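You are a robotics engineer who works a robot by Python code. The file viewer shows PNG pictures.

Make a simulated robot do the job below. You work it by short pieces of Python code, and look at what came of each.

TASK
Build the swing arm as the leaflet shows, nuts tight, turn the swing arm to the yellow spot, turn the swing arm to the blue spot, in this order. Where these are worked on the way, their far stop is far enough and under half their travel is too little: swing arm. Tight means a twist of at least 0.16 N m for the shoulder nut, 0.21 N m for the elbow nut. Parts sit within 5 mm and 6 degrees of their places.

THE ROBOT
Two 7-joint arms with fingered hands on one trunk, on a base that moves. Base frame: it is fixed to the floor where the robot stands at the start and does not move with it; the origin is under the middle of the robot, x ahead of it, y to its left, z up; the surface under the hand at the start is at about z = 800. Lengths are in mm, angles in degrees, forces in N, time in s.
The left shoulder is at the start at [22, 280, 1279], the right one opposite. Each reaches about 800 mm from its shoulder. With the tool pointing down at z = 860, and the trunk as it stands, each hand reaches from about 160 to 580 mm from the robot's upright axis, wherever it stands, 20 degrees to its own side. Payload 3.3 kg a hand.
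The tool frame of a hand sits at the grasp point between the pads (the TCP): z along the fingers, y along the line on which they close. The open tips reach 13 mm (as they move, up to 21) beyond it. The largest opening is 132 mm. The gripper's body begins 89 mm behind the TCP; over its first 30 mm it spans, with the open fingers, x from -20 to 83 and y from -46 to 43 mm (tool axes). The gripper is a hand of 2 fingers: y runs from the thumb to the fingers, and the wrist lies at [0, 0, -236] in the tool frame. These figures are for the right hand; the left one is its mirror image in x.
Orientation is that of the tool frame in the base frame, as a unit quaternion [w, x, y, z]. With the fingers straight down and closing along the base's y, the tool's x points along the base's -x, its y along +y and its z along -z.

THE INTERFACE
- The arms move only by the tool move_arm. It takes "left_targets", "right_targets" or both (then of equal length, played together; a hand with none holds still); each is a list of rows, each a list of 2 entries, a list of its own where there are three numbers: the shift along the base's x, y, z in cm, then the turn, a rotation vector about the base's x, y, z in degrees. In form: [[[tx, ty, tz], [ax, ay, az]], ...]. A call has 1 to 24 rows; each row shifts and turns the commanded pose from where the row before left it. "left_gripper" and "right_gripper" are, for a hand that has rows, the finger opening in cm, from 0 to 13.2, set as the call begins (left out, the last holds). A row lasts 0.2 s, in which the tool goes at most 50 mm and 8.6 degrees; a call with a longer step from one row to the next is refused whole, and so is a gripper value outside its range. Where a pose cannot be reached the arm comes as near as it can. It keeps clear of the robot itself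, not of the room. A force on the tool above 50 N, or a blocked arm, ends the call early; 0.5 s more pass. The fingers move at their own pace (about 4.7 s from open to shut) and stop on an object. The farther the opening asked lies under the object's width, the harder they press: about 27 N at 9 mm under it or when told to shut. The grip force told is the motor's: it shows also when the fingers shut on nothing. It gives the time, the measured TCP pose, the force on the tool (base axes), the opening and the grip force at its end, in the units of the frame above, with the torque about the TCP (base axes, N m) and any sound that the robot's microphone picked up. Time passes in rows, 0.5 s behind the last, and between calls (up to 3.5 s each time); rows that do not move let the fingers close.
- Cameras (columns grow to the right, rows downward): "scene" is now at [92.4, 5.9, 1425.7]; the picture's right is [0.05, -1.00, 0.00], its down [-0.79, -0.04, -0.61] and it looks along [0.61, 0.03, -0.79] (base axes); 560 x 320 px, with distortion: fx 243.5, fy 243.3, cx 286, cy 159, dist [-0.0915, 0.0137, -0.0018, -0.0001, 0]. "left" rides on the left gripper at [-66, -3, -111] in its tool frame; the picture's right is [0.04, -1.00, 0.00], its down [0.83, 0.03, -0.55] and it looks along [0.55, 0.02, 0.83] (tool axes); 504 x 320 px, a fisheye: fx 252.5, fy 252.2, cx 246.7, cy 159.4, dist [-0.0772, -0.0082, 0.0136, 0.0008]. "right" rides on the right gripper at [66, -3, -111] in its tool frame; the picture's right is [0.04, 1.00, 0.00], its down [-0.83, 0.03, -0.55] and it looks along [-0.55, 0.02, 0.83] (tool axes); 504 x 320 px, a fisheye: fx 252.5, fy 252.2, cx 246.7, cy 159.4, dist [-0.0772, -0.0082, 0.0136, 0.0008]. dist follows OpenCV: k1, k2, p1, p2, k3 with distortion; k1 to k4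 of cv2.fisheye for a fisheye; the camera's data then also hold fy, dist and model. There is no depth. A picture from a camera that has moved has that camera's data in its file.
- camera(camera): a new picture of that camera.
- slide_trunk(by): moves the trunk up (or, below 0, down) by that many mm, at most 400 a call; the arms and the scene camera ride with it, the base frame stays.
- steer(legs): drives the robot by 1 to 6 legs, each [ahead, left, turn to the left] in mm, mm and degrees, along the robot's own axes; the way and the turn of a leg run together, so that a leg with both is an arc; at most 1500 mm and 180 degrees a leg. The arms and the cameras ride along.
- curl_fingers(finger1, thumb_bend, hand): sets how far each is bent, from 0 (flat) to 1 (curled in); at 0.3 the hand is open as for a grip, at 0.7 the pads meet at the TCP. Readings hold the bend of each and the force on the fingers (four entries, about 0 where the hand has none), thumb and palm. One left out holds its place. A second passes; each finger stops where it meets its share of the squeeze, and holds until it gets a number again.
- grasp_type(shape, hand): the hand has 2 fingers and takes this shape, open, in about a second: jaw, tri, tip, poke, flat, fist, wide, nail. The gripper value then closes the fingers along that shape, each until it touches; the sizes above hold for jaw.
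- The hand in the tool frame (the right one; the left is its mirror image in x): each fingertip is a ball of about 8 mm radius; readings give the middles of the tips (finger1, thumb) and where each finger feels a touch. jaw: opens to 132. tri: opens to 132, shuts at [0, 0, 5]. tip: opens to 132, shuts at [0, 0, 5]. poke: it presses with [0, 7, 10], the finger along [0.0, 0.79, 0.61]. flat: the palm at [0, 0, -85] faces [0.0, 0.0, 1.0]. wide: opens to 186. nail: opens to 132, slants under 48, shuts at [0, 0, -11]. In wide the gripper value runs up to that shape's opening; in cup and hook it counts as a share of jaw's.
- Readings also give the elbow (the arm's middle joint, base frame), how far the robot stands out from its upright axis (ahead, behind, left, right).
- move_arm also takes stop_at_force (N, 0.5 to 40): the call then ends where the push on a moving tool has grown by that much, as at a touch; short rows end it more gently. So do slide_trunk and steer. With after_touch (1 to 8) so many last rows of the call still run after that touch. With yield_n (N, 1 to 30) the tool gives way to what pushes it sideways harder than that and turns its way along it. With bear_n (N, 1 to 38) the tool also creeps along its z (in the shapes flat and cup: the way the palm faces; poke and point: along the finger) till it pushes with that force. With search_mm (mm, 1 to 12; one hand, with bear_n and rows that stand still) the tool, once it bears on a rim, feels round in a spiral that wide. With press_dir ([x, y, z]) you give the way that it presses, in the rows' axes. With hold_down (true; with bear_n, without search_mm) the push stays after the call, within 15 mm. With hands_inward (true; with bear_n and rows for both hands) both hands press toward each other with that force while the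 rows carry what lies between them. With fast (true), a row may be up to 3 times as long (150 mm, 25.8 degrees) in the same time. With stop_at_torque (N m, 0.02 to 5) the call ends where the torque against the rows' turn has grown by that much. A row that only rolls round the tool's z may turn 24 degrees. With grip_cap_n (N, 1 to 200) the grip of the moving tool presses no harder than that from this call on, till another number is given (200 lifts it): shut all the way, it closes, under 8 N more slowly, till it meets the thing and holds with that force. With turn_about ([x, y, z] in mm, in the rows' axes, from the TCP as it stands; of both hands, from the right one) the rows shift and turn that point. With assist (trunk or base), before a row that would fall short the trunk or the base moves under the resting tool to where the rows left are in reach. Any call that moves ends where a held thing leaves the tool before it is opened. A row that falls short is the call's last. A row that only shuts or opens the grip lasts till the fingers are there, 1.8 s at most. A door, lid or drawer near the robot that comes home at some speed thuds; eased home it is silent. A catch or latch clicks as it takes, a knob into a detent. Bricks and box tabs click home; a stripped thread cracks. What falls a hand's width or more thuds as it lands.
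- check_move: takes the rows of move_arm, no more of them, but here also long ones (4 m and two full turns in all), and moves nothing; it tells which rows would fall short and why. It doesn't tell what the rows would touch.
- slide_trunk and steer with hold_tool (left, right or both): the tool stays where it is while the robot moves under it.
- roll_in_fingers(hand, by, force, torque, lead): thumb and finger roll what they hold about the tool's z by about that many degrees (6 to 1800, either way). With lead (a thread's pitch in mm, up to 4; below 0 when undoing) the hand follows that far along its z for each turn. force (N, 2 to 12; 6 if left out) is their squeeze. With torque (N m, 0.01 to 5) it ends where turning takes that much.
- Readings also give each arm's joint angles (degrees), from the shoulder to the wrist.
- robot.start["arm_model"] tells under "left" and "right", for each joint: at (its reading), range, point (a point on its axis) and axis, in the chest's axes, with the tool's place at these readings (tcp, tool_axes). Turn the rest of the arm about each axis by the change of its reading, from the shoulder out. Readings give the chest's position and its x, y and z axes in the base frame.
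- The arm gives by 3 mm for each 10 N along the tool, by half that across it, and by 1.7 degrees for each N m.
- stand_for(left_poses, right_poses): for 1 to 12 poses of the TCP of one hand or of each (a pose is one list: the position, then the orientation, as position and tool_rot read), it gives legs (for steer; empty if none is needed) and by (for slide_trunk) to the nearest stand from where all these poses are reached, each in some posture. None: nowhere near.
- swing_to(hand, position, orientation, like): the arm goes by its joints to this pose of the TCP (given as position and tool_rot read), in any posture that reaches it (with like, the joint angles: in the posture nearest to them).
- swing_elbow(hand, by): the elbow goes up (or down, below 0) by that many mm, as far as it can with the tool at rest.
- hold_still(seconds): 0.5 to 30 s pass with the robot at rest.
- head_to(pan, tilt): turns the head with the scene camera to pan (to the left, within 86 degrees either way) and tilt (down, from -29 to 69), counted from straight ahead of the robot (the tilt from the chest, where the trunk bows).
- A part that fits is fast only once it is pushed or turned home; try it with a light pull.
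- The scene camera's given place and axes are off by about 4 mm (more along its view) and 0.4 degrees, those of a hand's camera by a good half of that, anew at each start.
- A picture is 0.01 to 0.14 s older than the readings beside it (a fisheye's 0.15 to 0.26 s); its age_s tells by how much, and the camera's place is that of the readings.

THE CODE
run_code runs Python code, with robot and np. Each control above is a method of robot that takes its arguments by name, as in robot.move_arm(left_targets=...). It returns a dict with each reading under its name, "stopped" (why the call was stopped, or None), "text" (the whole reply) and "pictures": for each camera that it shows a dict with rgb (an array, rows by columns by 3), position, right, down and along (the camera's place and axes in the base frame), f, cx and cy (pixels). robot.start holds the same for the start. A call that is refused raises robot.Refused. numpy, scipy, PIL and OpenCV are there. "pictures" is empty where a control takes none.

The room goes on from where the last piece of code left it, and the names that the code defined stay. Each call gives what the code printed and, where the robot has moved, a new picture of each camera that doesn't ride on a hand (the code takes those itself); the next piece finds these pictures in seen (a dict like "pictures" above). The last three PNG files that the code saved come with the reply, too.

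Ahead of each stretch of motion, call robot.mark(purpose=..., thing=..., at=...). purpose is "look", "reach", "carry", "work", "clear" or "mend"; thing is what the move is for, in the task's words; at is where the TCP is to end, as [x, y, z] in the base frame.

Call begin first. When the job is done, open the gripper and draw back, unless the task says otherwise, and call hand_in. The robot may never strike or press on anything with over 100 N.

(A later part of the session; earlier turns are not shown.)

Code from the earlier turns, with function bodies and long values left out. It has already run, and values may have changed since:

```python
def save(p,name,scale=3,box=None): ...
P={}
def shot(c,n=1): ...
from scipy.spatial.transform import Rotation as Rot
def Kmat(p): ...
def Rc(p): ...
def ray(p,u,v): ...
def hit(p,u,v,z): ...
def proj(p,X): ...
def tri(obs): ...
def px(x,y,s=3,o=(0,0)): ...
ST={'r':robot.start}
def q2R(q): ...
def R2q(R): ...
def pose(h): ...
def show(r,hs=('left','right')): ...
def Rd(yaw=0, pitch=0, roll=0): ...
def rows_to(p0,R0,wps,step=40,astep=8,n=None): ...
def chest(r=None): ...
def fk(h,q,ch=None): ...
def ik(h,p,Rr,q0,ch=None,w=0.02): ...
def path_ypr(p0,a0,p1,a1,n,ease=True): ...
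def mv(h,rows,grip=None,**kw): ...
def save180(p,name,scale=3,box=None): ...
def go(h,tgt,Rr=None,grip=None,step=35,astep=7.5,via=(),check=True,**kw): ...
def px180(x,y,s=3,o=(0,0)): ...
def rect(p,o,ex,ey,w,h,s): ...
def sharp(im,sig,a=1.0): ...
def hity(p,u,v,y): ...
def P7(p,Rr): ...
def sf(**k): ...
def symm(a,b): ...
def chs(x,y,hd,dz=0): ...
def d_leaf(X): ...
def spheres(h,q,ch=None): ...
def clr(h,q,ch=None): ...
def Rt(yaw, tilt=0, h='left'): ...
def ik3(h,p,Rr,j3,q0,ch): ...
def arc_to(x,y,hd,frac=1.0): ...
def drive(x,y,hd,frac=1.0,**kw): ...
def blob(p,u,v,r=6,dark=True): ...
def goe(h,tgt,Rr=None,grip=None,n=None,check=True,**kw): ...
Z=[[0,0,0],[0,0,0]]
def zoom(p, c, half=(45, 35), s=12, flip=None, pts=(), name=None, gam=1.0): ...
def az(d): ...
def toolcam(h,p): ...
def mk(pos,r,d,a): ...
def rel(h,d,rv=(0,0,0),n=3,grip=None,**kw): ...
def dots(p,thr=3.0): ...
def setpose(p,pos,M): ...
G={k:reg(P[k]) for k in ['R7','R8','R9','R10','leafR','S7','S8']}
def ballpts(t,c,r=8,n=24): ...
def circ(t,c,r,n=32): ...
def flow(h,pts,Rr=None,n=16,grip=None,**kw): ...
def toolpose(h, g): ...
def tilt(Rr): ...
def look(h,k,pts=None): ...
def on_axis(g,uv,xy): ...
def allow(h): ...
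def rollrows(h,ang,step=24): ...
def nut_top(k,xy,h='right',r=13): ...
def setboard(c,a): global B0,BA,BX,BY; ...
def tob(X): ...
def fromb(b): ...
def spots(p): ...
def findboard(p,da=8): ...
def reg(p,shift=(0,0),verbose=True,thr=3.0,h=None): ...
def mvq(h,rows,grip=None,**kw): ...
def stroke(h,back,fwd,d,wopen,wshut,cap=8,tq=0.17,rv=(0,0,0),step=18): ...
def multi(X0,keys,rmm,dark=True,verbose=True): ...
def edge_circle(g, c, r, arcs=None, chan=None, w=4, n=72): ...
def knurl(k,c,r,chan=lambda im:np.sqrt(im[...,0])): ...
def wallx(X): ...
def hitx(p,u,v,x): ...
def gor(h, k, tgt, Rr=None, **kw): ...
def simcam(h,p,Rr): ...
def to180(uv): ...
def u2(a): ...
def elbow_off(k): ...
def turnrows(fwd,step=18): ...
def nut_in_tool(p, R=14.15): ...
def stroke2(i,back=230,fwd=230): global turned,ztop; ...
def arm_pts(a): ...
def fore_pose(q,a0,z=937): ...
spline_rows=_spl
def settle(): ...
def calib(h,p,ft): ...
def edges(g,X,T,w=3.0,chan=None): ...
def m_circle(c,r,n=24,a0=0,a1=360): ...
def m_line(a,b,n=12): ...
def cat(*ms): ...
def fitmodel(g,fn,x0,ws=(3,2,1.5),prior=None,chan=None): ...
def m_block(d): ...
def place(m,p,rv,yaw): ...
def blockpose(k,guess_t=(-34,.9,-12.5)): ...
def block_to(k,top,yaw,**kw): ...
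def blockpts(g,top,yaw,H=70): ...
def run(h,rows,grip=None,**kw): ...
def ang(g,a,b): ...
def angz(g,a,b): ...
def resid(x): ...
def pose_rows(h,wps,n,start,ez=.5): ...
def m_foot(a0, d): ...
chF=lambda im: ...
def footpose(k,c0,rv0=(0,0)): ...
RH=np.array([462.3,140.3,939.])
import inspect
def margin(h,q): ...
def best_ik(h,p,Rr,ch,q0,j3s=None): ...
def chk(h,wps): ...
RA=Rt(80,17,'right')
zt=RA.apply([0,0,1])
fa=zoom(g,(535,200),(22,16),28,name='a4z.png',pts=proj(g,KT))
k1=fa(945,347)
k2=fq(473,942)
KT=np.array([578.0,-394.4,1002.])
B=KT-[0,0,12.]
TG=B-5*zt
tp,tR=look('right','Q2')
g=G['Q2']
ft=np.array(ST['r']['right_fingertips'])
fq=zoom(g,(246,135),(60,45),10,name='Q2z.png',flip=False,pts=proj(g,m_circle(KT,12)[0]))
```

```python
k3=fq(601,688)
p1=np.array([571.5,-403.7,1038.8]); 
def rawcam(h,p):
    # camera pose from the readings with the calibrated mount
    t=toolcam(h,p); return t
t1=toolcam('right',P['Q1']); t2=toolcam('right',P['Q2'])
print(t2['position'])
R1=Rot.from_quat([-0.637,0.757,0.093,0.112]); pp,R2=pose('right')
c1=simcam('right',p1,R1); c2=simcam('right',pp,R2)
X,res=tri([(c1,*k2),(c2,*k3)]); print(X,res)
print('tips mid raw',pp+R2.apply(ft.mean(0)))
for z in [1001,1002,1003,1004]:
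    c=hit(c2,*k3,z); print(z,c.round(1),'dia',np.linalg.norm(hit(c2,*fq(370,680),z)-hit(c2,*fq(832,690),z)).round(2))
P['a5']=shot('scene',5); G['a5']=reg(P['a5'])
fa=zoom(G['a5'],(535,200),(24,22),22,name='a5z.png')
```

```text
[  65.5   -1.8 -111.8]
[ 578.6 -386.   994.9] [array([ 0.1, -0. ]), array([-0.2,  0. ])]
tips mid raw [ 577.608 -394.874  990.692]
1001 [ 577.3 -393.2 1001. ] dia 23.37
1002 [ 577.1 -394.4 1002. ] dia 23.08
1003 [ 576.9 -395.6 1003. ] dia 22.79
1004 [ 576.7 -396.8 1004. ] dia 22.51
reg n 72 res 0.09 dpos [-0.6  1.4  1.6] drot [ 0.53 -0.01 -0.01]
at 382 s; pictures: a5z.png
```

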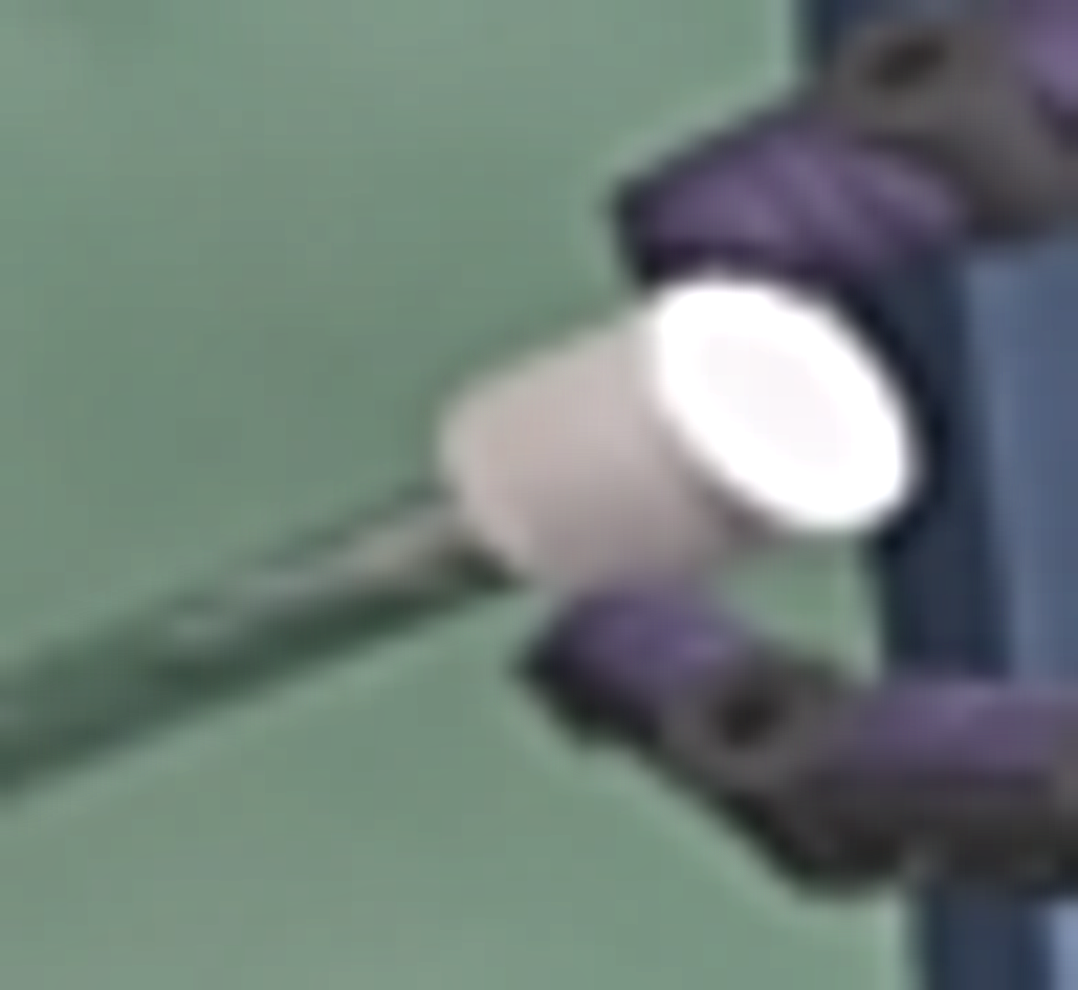

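```python
r=mv('right',[Z,Z],12,grip_cap_n=200)
print(r['right_fingertips'],r['right_finger forces'])
P['Q3']=shot('right',3)
fq=zoom(P['Q3'],(246,100),(70,90),6,name='Q3z.png',flip=False)
```

```text
t 382.5 stopped: None {'left_mean force': [0.02, 0.21, -0.02], 'right_mean force': [-0.09, 0.06, 0.07], 'right_touch': [[-0.1, 12.7, 4.4], [-0.6, -10.8, 3.1]], "right joints allow a turn about the tool's z of": [210.0, -120.0]}
   right [577.2, -396.0, 994.5] [0.116, -0.633, 0.759, 0.094] F [0.3, 0.1, 0.4] T [-0.03, 0.01, -0.01] w 21.7 g 26.9 q [127.1, 83.3, -130.8, 100.8, -72.6, 15.1, -44.9]
[[-0.2, 17.2, 4.3], [0.0, -16.3, 3.7]] [22.9, 0.0, 0.0, 0.1, 22.8, 0.1]
at 383 s; pictures: scene, Q3z.png
```

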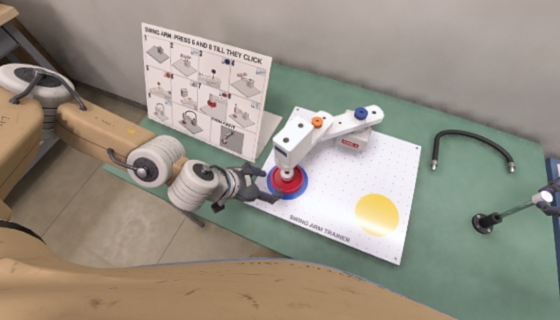

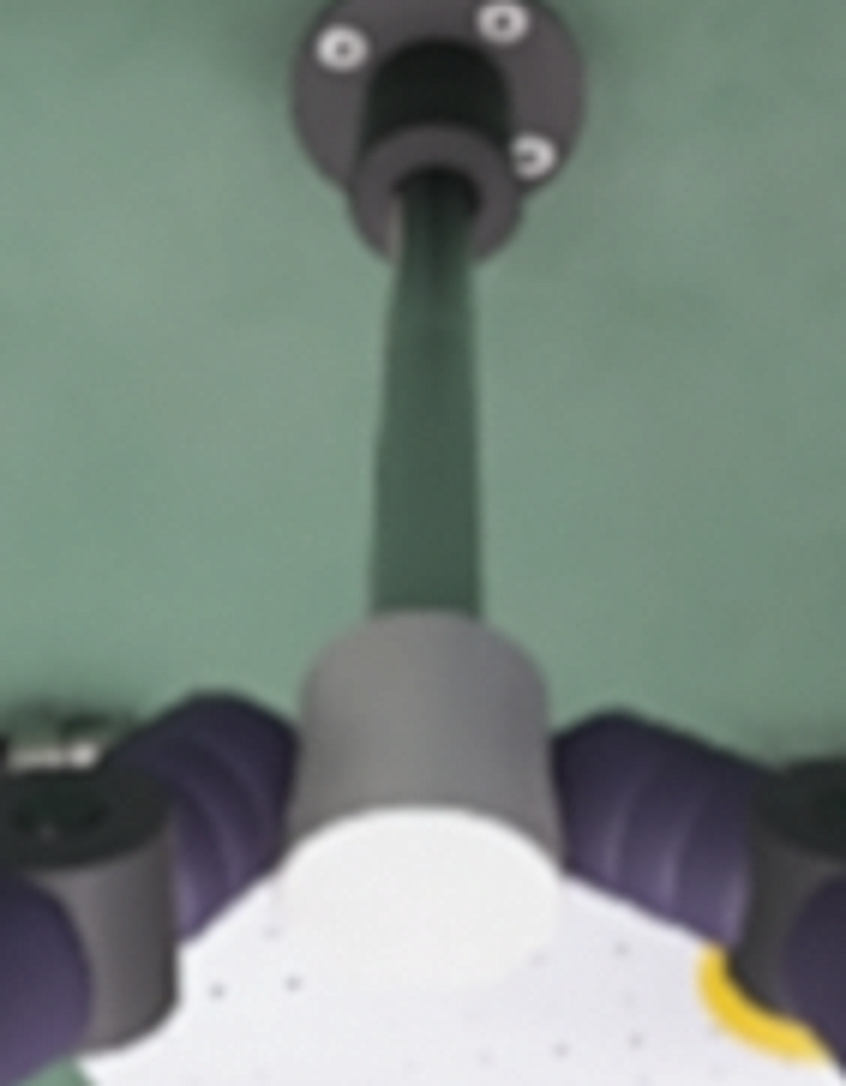

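```python
robot.mark(purpose='carry',thing='rod',at=[577.,-396.,1080.])
r=rel('right',(0,0,85),n=10,stop_at_force=10)
settle(); print(ST['r']['right_mean force'])
P['Q4']=shot('right',5); P['a6']=shot('scene',5); G['a6']=reg(P['a6']); P['L6']=shot('left',5)
fq=zoom(P['Q4'],(246,90),(70,90),6,name='Q4z.png',flip=False)
fa=zoom(G['a6'],(515,208),(44,30),14,name='a6z.png')
fl=zoom(P['L6'],(80,235),(40,60),9,name='L6z.png',flip=True)
```

```text
t 386.4 stopped: None {'right_touch': [[0.2, 12.5, 4.4], [0.0, -10.5, 3.5]], "right joints allow a turn about the tool's z of": [210.0, -130.0]}
   right [578.1, -394.3, 1079.7] [0.116, -0.633, 0.759, 0.094] F [-0.1, 0.0, -0.4] T [0.02, -0.05, 0.0] w 21.6 g 27.1 q [150.5, 79.0, -139.5, 100.3, -85.3, 23.0, -43.4]
[-0.04, -0.62, -1.07]
reg n 74 res 0.1 dpos [-0.2  2.2  2.3] drot [ 0.46  0.05 -0.02]
at 387 s; pictures: scene, Q4z.png, a6z.png, L6z.png
```

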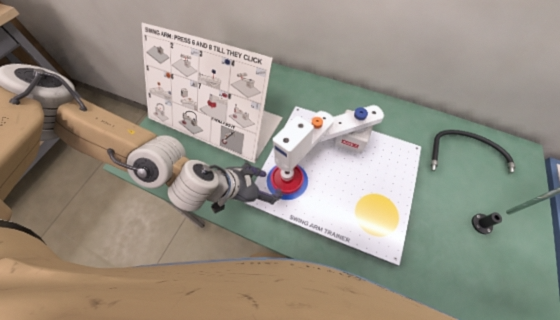

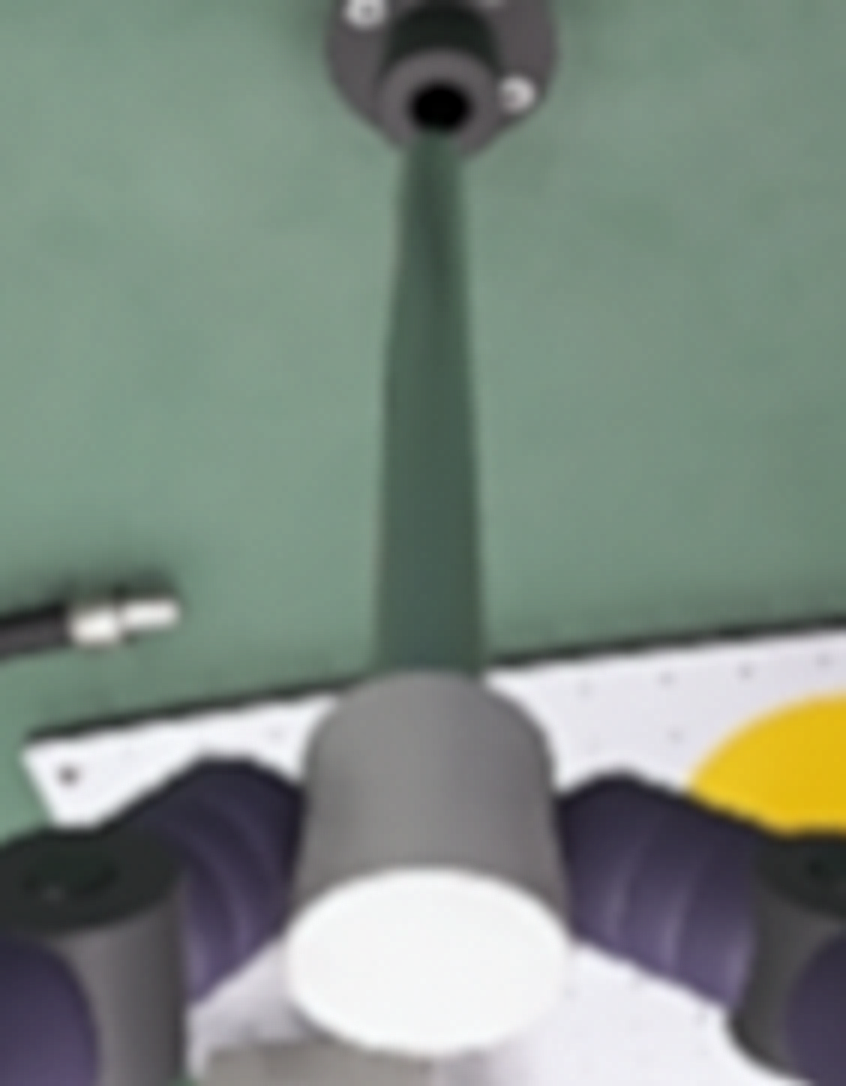

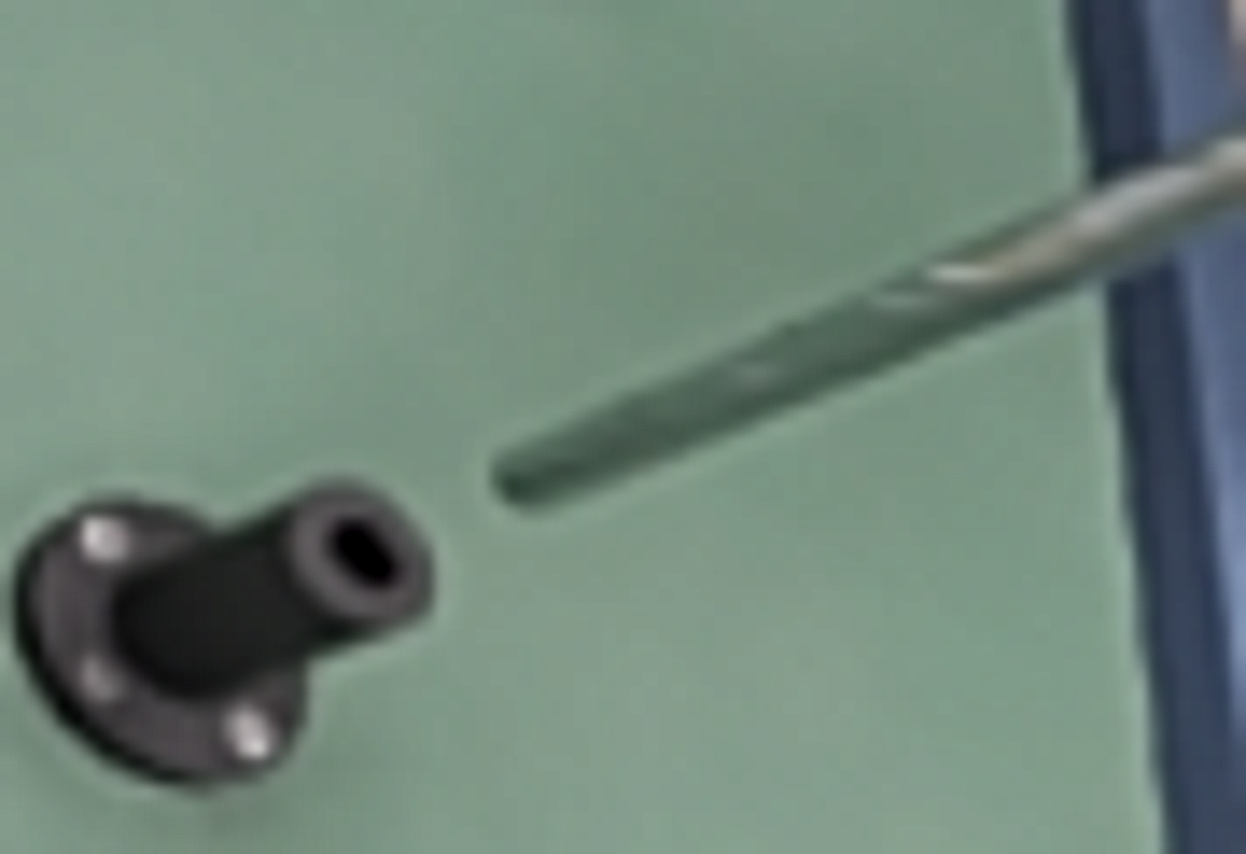

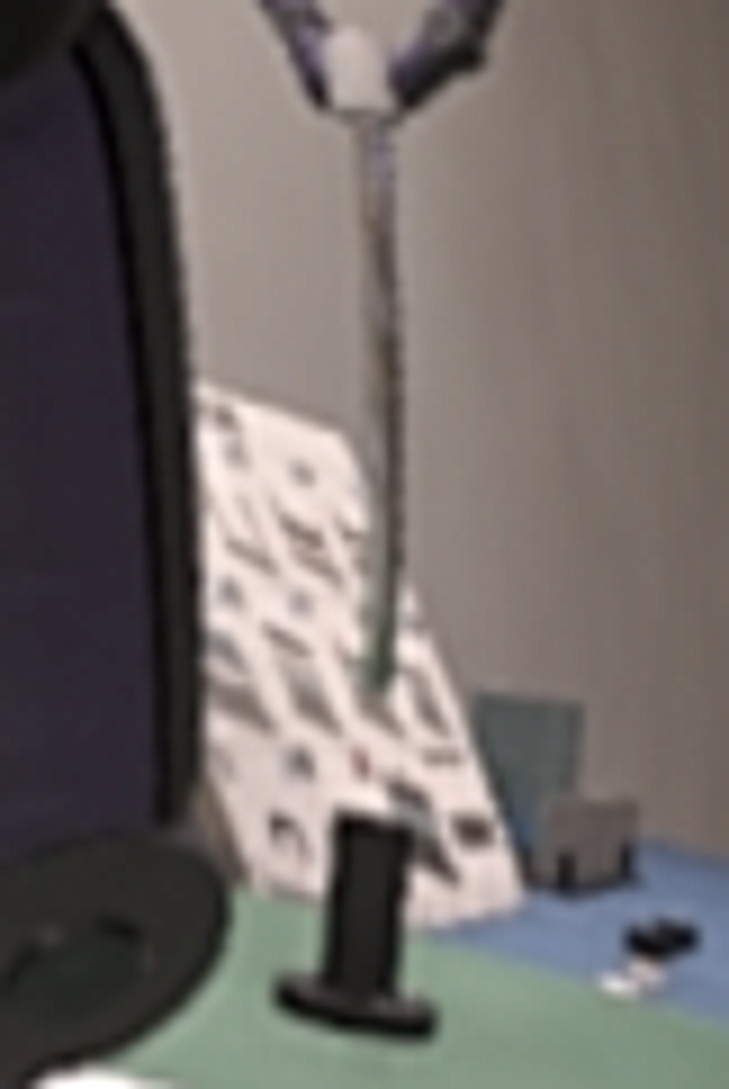

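```python
tipw=on_axis(G['a6'],fa(518,483),(578,-394)); print(tipw)
pp,R2=pose('right'); LT=pp[2]-tipw[2]; print('tip below TCP',LT)
RB=Rt(78,17,'right'); ztb=RB.apply([0,0,1])
over=np.r_[RH[:2],1010+LT+18]-np.r_[(4*ztb)[:2],0]
print(over)
pts=[(555,-320,1150),(505,-130,1203),(470,60,over[2]+10),over]
rows=spline_rows.__code__.co_varnames; print(rows)
```

```text
[ 578.832 -393.22   897.634]
tip below TCP 182.06559780310647
[ 462.057  139.156 1210.066]
('h', 'pts', 'Rr', 'n', 'PchipInterpolator', 'p0', 'R0', 'p', 'Q', 's', 'u', 'X', 'rv', 'd', 'k')
at 387 s; pictures: none, as the robot has not moved
```

```python
robot.mark(purpose='carry',thing='rod',at=[float(v) for v in over])
r=flow('right',pts,RB,n=24)
r=robot.hold_still(seconds=0.8); show(r,('right',))
tp,tR=look('right','Q5')
P['a7']=shot('scene',5); G['a7']=reg(P['a7'])
save(G['Q5'],'Q5.png',3); save(G['a7'],'a7.png',3)
```

```text
t 392.8 stopped: None {'right_touch': [[0.5, 12.5, 4.2], [0.2, -10.5, 3.7]], "right joints allow a turn about the tool's z of": [140.0, -210.0]}
   right [460.5, 135.2, 1211.3] [0.115, -0.621, 0.77, 0.092] F [0.7, -0.2, -0.8] T [-0.01, -0.03, -0.01] w 21.6 g 27.2 q [138.7, -7.8, -106.5, 82.6, -53.6, 39.9, 43.5]
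t 393.6 stopped: None {'left_mean force': [-0.08, 0.26, 0.06], 'right_mean force': [-0.03, -0.49, -0.48], 'right_touch': [[-0.1, 12.6, 3.9], [0.3, -10.4, 2.8]]}
   right [460.3, 135.4, 1211.3] [0.115, -0.621, 0.77, 0.092] F [0.3, -0.2, -1.4] T [-0.03, 0.03, -0.04] w 21.6 g 27.4 q [138.8, -7.8, -106.5, 82.5, -53.6, 40.0, 43.4]
reg n 9 res 0.08 dpos [-9.8  3.6 -3.2] drot [-0.06 -0.73 -0.21]
Q5 tool [ 453.  138. 1208.] tilt [ 4.41 16.24] yaw 77.92
reg n 75 res 0.1 dpos [1.9 2.1 4. ] drot [ 0.47  0.27 -0.02]
at 394 s; pictures: scene, Q5.png, a7.png
```

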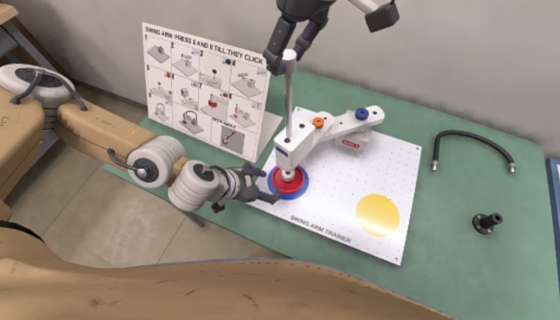

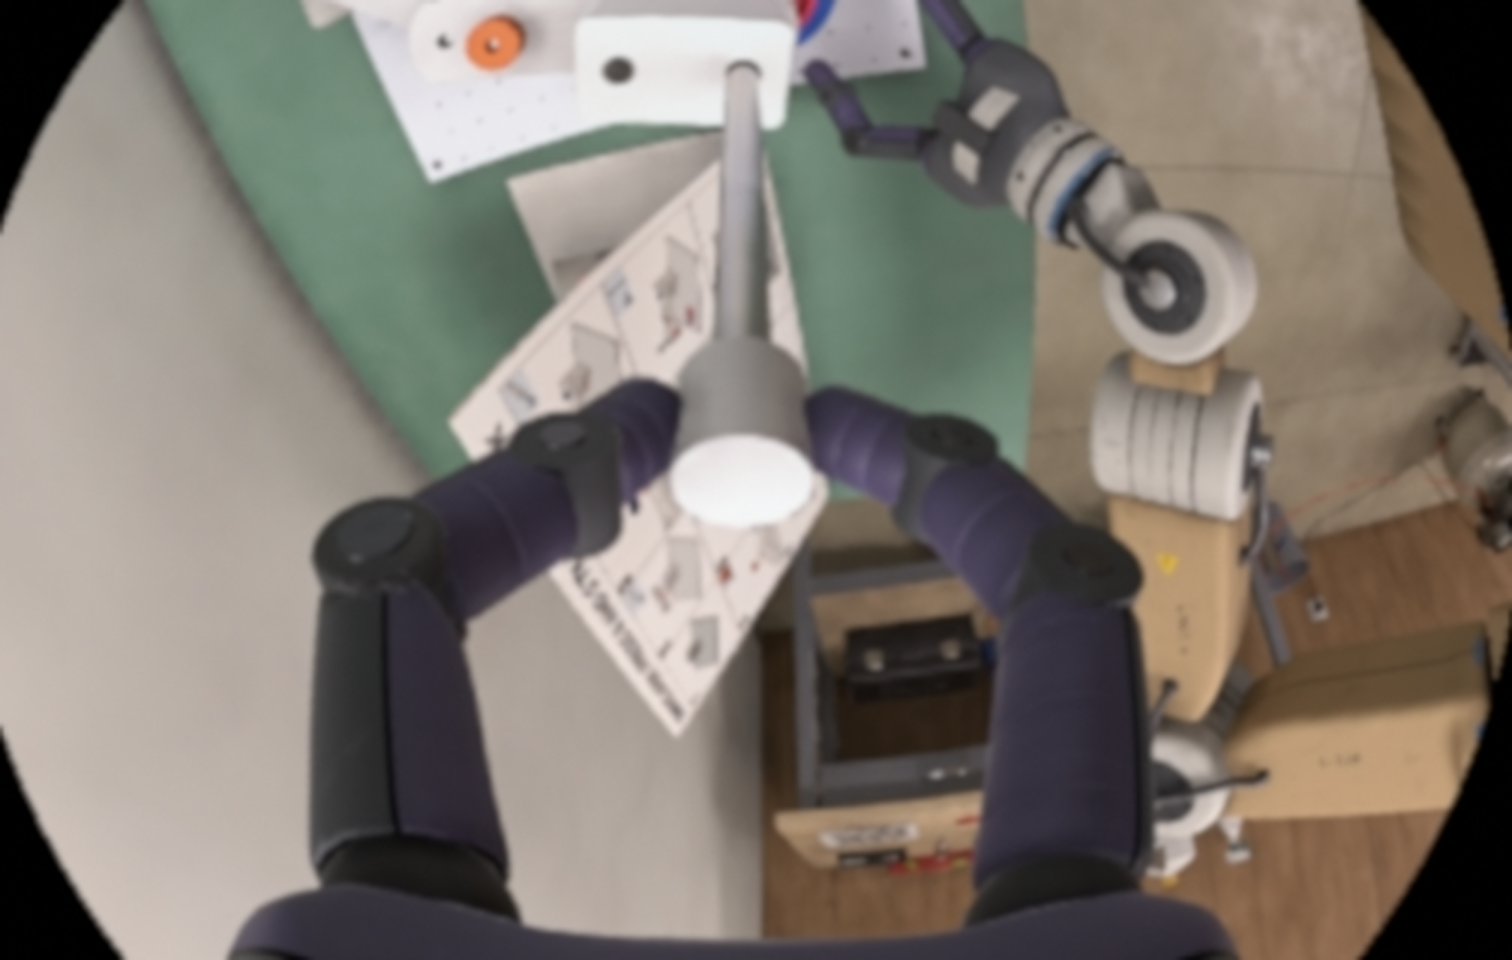

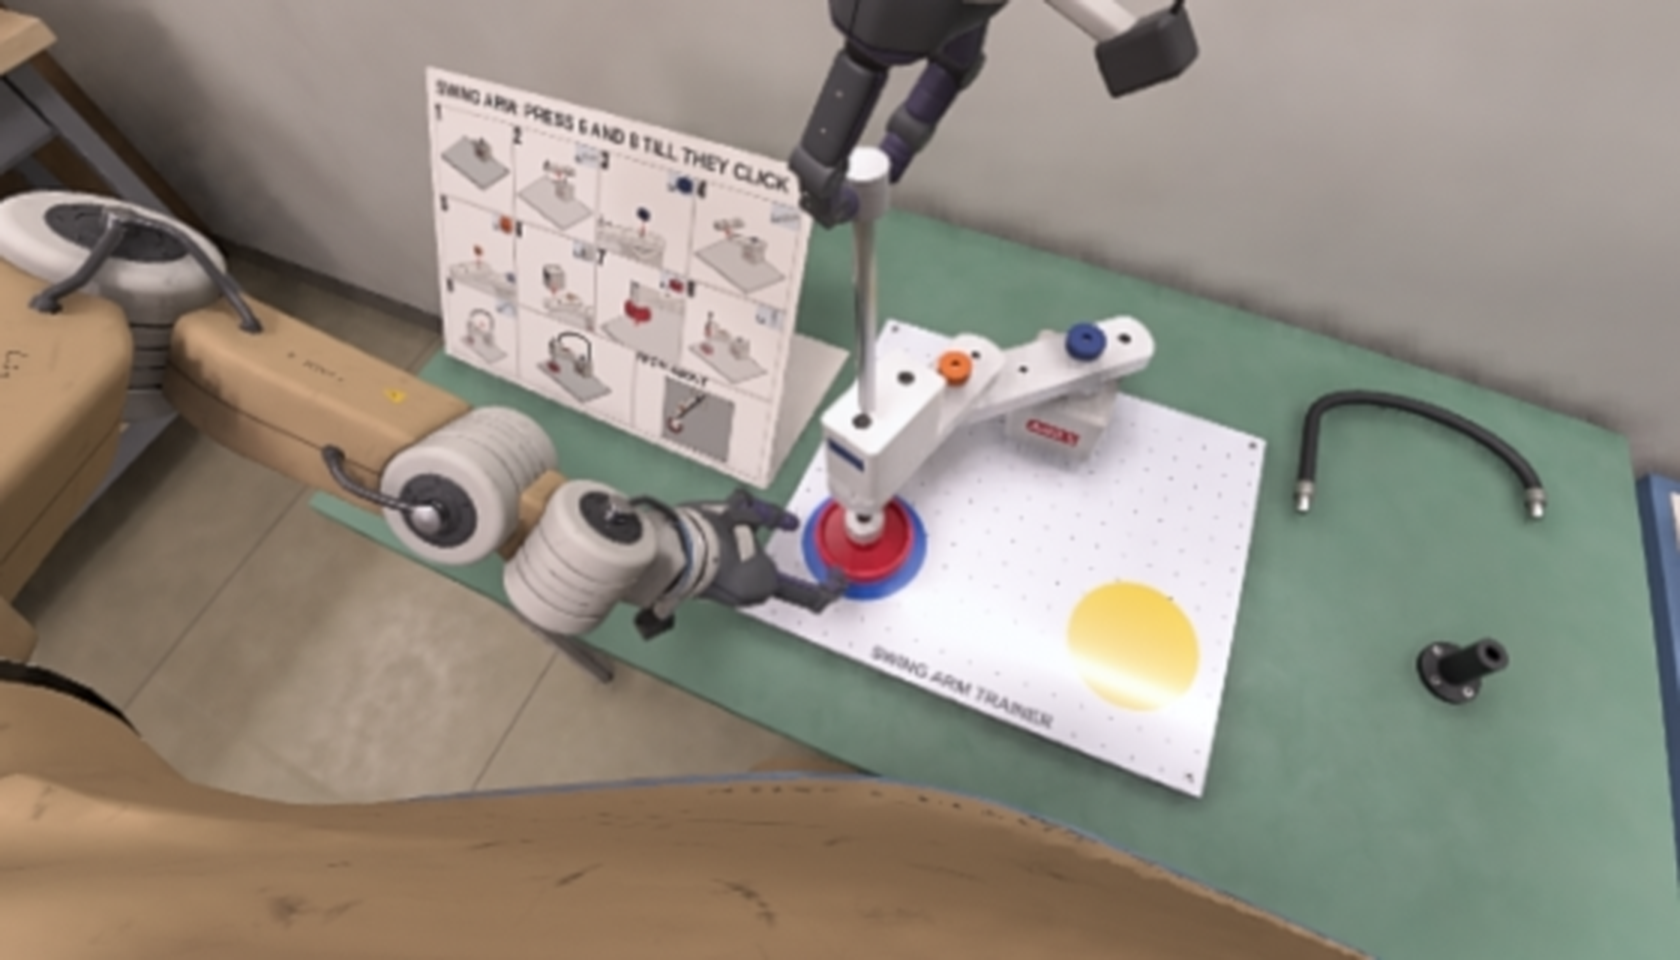

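```python
fa=zoom(G['a7'],(291,130),(22,20),22,name='a7z.png')
fq=zoom(P['Q5'],(230,26),(40,24),16,name='Q5z.png',flip=False)
fk_=zoom(G['a7'],(290,70),(22,28),16,name='a7k.png')
```

```text
at 394 s; pictures: a7z.png, Q5z.png, a7k.png
```

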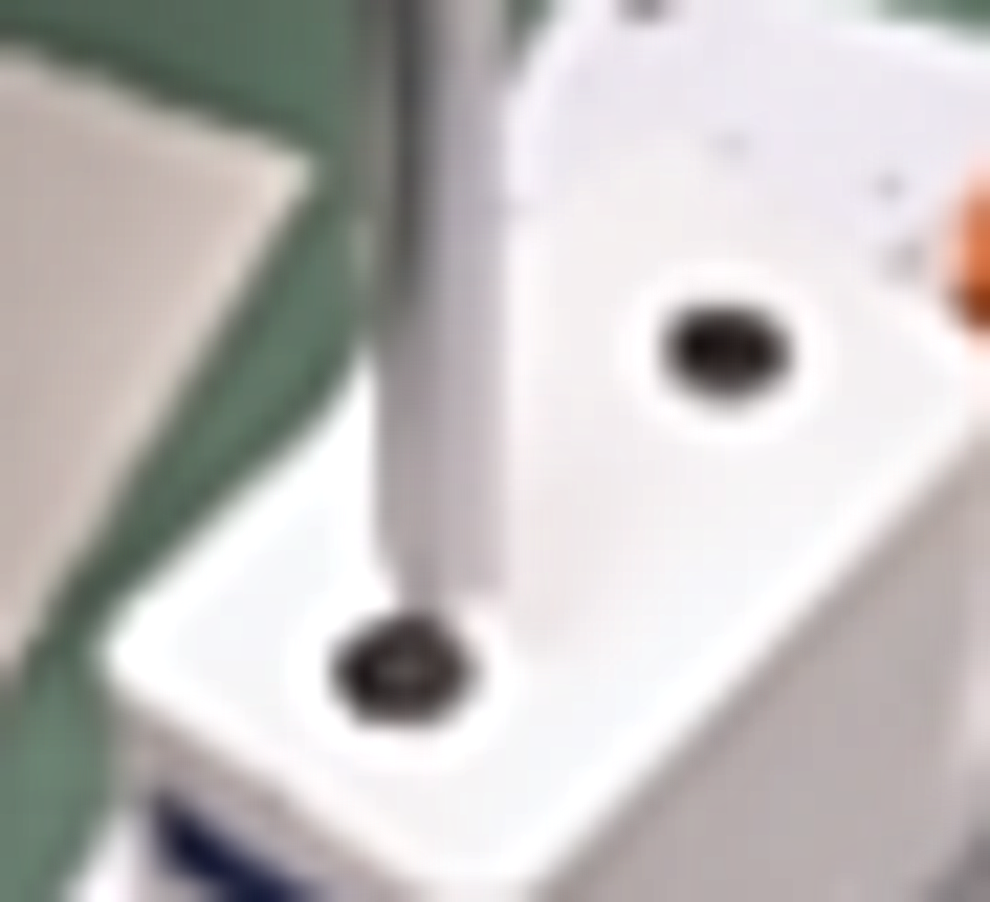

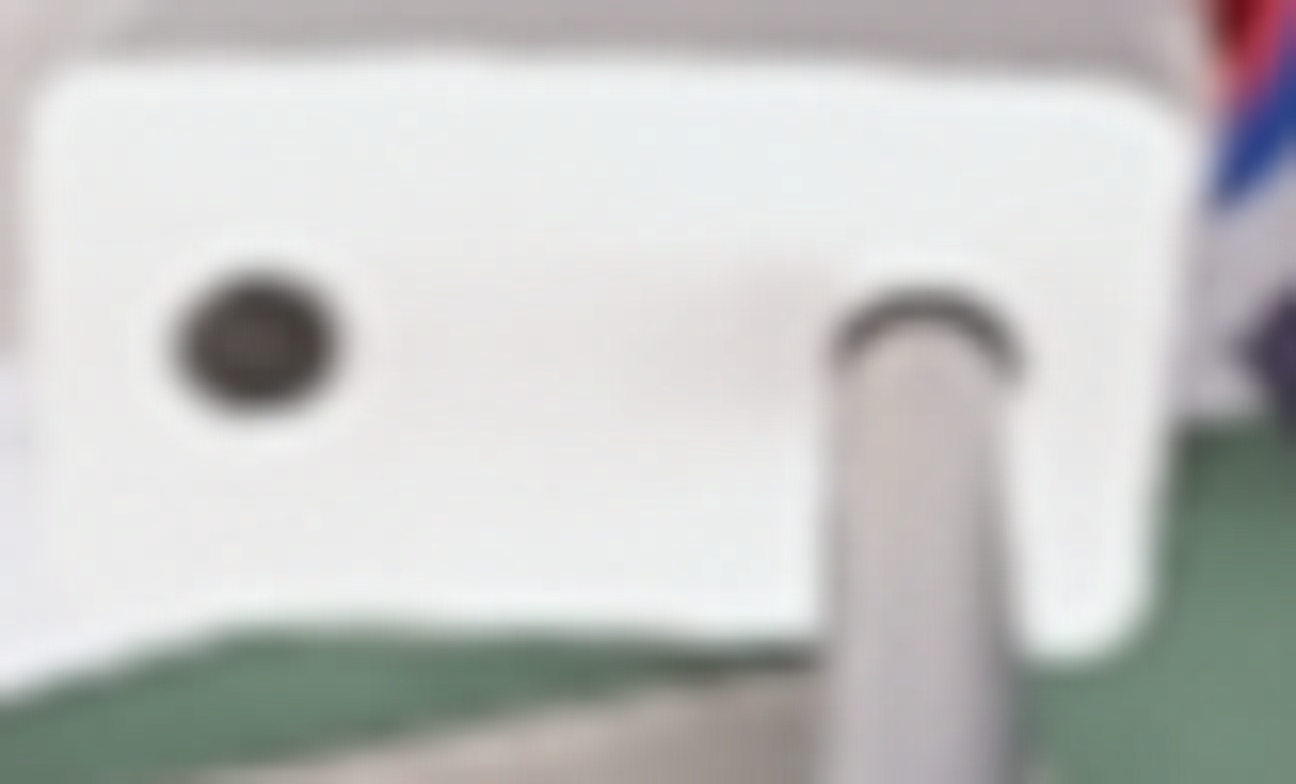

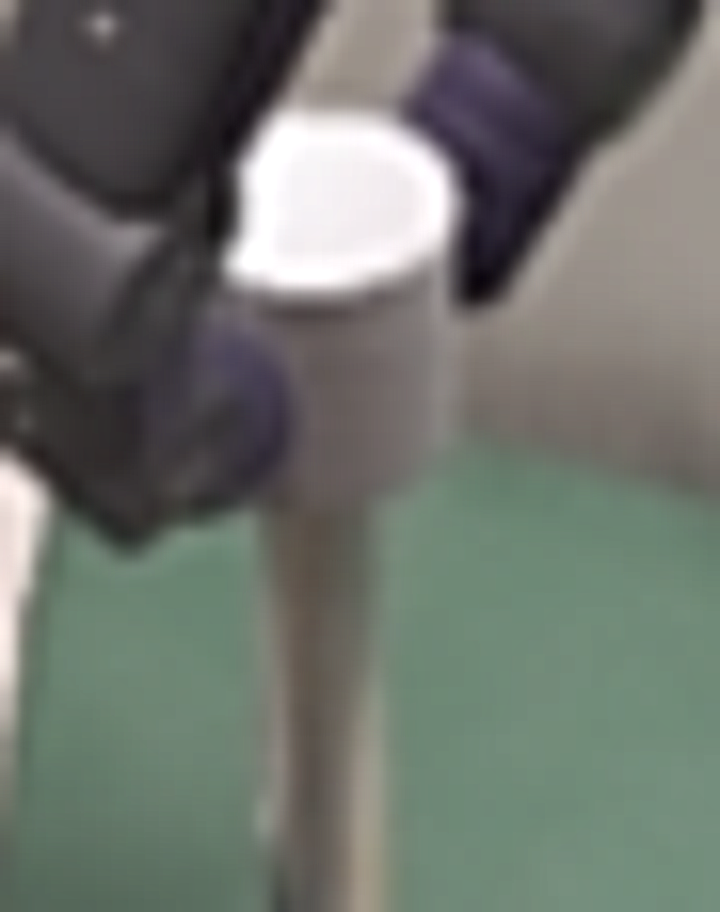

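```python
gs=G['a7']
H1=hit(gs,*fa(402,670),1010); H2=hit(gs,*fa(726,353),1010); print(H1,H2)
pp,R2=pose('right'); c=simcam('right',pp,R2); c=dict(c); c['rgb']=P['Q5']['rgb']
h1=hit(c,*fq(926,360),1010); h2=hit(c,*fq(257,343),1010); print(h1,h2, np.linalg.norm(h1-h2))
sh=((H1-h1)+(H2-h2))/2; print('shift',sh, H1-h1)
c['position']=np.array(c['position'])+(H1-h1)
X,res=tri([(gs,*fa(446,575)),(c,*fq(920,385))]); print('tip',X,res,'off',X-H1)
Kt,res=tri([(gs,*fk_(328,203)),(c,*px(741,480))]); print('knob',Kt,res,'off',Kt-H1)
```

```text
[ 461.506  140.262 1010.   ] [ 509.392  128.419 1010.   ]
[ 462.046  139.093 1010.   ] [ 510.392  127.197 1010.   ] 49.78797439453448
shift [-0.77   1.196  0.   ] [-0.54   1.169  0.   ]
tip [ 460.9  135.5 1029.5] [array([-0.1, -0. ]), array([-0. , -0.1])] off [-0.606 -4.762 19.5  ]
knob [ 458.7  135.6 1221.7] [array([0., 0.]), array([-0. ,  0.1])] off [ -2.806  -4.662 211.7  ]
at 394 s; pictures: none, as the robot has not moved
```

```python
robot.mark(purpose='carry',thing='rod',at=[463.,140.,1045.])
r=rel('right',(2.7,4.7,-14),(0,0.65,0),n=4)
settle()
def rodlook(n):
    global fa,fq,fk_
    P['Q'+n]=shot('right',5); P['s'+n]=shot('scene',5); G['s'+n]=reg(P['s'+n])
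    gs=G['s'+n]
    fa=zoom(gs,(291,132),(22,20),22,name='sz.png')
    pp,R2=pose('right'); c=dict(simcam('right',pp,R2)); c['rgb']=P['Q'+n]['rgb']
    fq=zoom(P['Q'+n],proj(c,np.array([480,135,1010.]))[0],(40,24),16,name='Qz.png',flip=False)
    fk_=zoom(gs,proj(gs,pp)[0],(22,28),16,name='sk.png')
    return gs,c
gs,c=rodlook('6')
```

```text
t 394.7 stopped: None {'right_touch': [[-0.1, 11.0, 4.1], [-0.3, -11.0, 3.3]], "right joints allow a turn about the tool's z of": [140.0, -190.0]}
   right [463.5, 142.3, 1196.7] [0.109, -0.621, 0.77, 0.096] F [-0.3, 0.2, -1.3] T [-0.01, -0.01, 0.0] w 21.6 g 27.5 q [136.4, -8.7, -107.3, 81.7, -52.8, 38.6, 43.3]
reg n 76 res 0.12 dpos [1.9 2.  4.2] drot [0.47 0.27 0.  ]
at 395 s; pictures: scene, sz.png, Qz.png, sk.png
```

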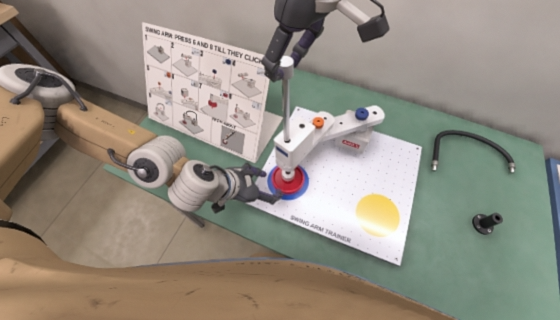

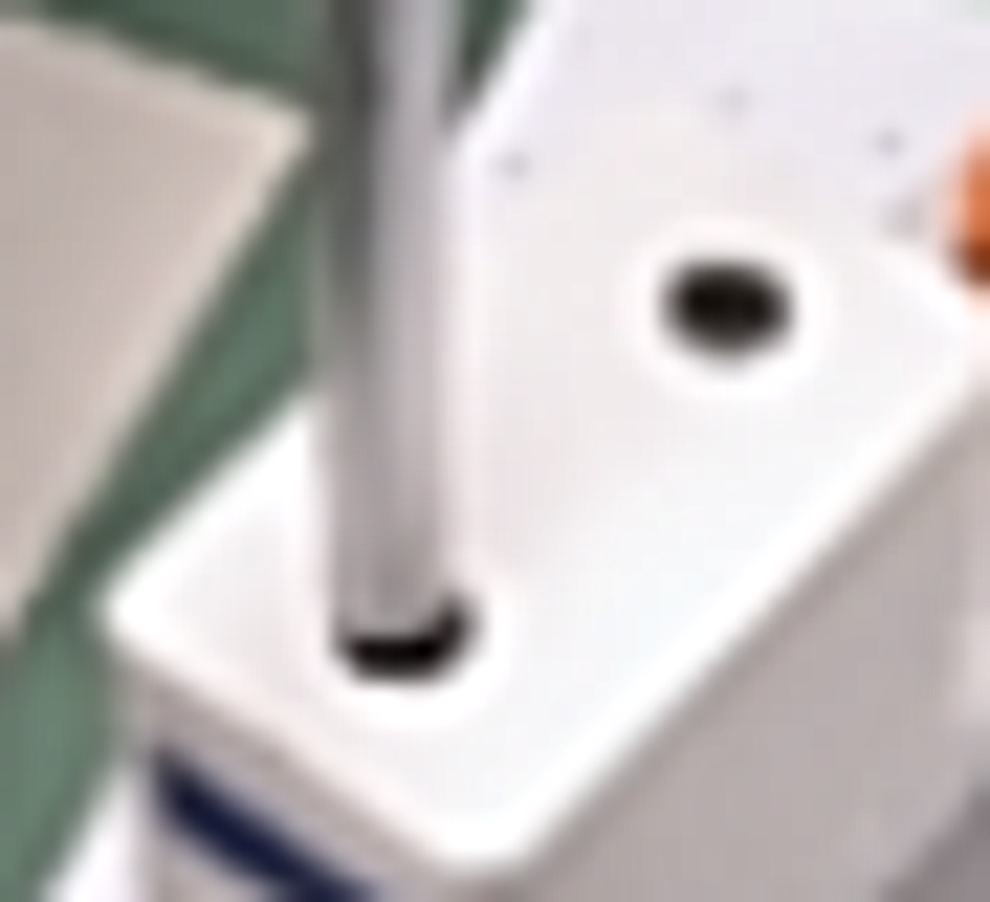

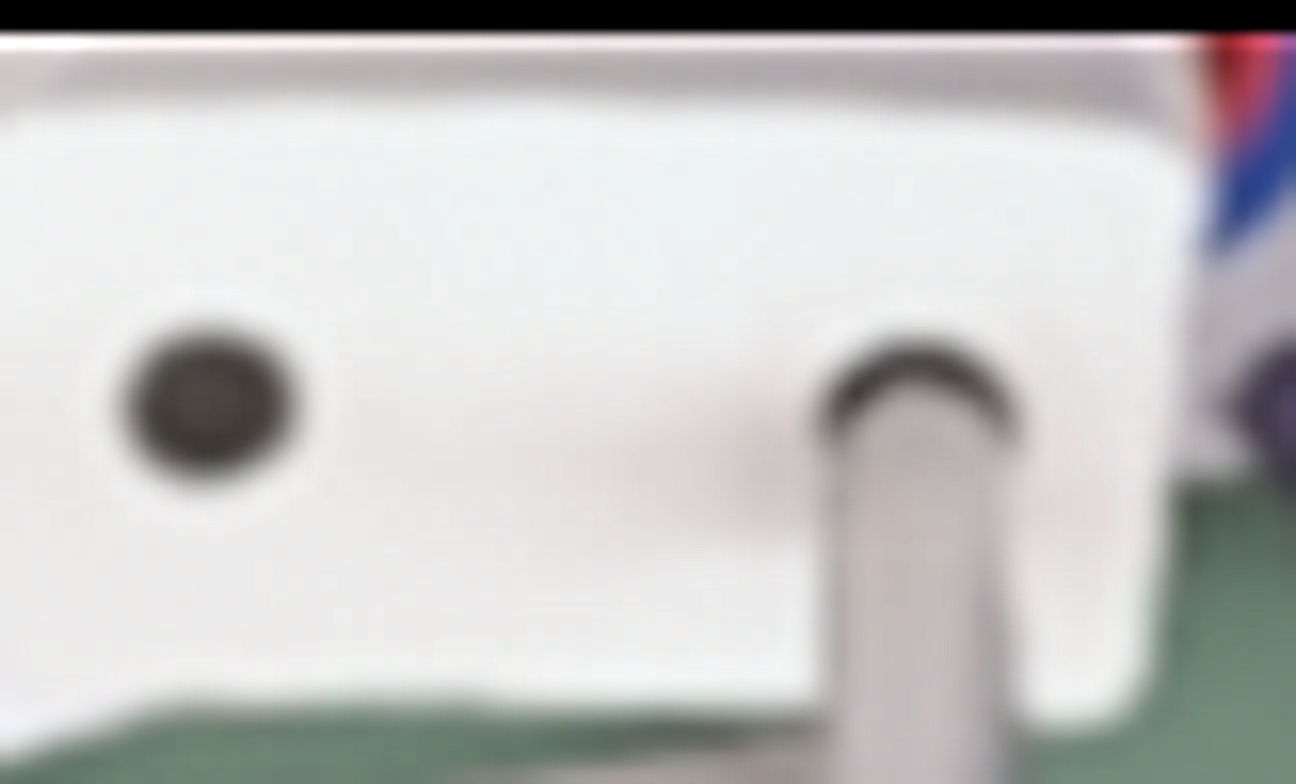

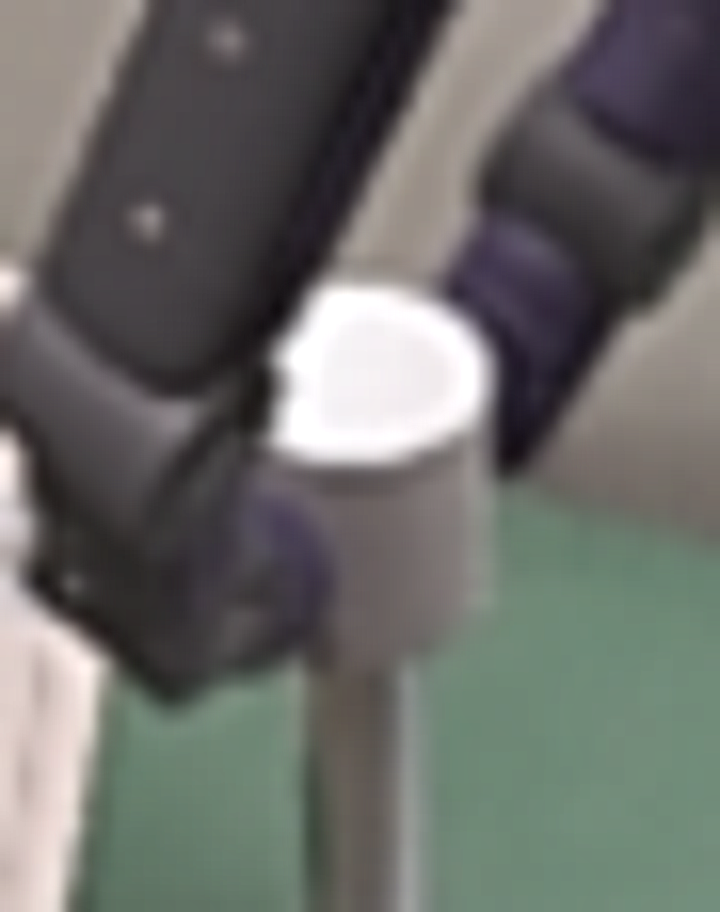

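```python
rows=[[[0,-0.05,-0.1],[0,0,0]],[[0,-0.05,-0.15],[0,0,0]]]+[[[0,0,-0.2],[0,0,0]]]*5+[[[0,0,-0.4],[0,0,0]]]*8
r=mv('right',rows,stop_at_force=5)
```

```text
t 398.6 stopped: None {'right_touch': [[-0.8, 12.5, 3.8], [-0.2, -11.4, 2.9]], "right joints allow a turn about the tool's z of": [140.0, -150.0]}
   right [462.1, 140.8, 1153.3] [0.11, -0.621, 0.77, 0.096] F [0.0, 0.0, -1.1] T [-0.03, -0.01, 0.02] w 21.7 g 26.5 q [131.1, -8.3, -107.8, 86.5, -51.4, 30.9, 45.3]
at 399 s; pictures: scene
```

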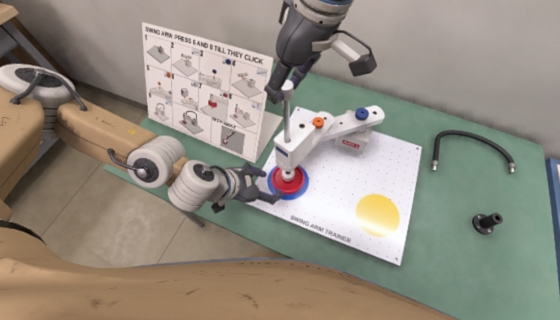

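```python
rows=[[[0,0,-0.5],[0,0,0]]]*21
print(robot.check_move(right_targets=rows)['text'][:60])
r=mv('right',rows,stop_at_force=6)
settle(); print(ST['r']['right_mean force'])
tpl,tRl=look('left','L7'); g=G['L7']
fl=zoom(g,(248,185),(45,50),10,name='L7z.png',flip=True)
P['s7']=shot('scene',5); G['s7']=reg(P['s7']); fa=zoom(G['s7'],(288,172),(24,24),18,name='sz.png')
P['Q7']=shot('right',5); save(P['Q7'],'Q7.png',2)
```

```text
every row is in reach
right fingertips at the last pose, as 
t 403.2 stopped: None {'right_touch': [[-0.3, 12.1, 4.3], [-0.5, -10.3, 3.0]], "right joints allow a turn about the tool's z of": [140.0, -40.0]}
   right [461.4, 140.0, 1048.5] [0.11, -0.621, 0.77, 0.096] F [0.2, -0.1, -1.1] T [-0.04, 0.02, 0.01] w 21.7 g 27.4 q [119.0, -10.6, -114.6, 90.9, -45.8, 16.0, 46.8]
[0.15, -0.32, -0.42]
reg n 39 res 0.08 dpos [ 3.  -1.4  2. ] drot [-0.18  0.08  0.23]
L7 tool [412.5 165.  868.5] tilt [ 31.94 -15.15] yaw 155.74
reg n 73 res 0.09 dpos [1.6 3.7 2.7] drot [ 0.33  0.21 -0.03]
at 404 s; pictures: scene, L7z.png, sz.png, Q7.png
```

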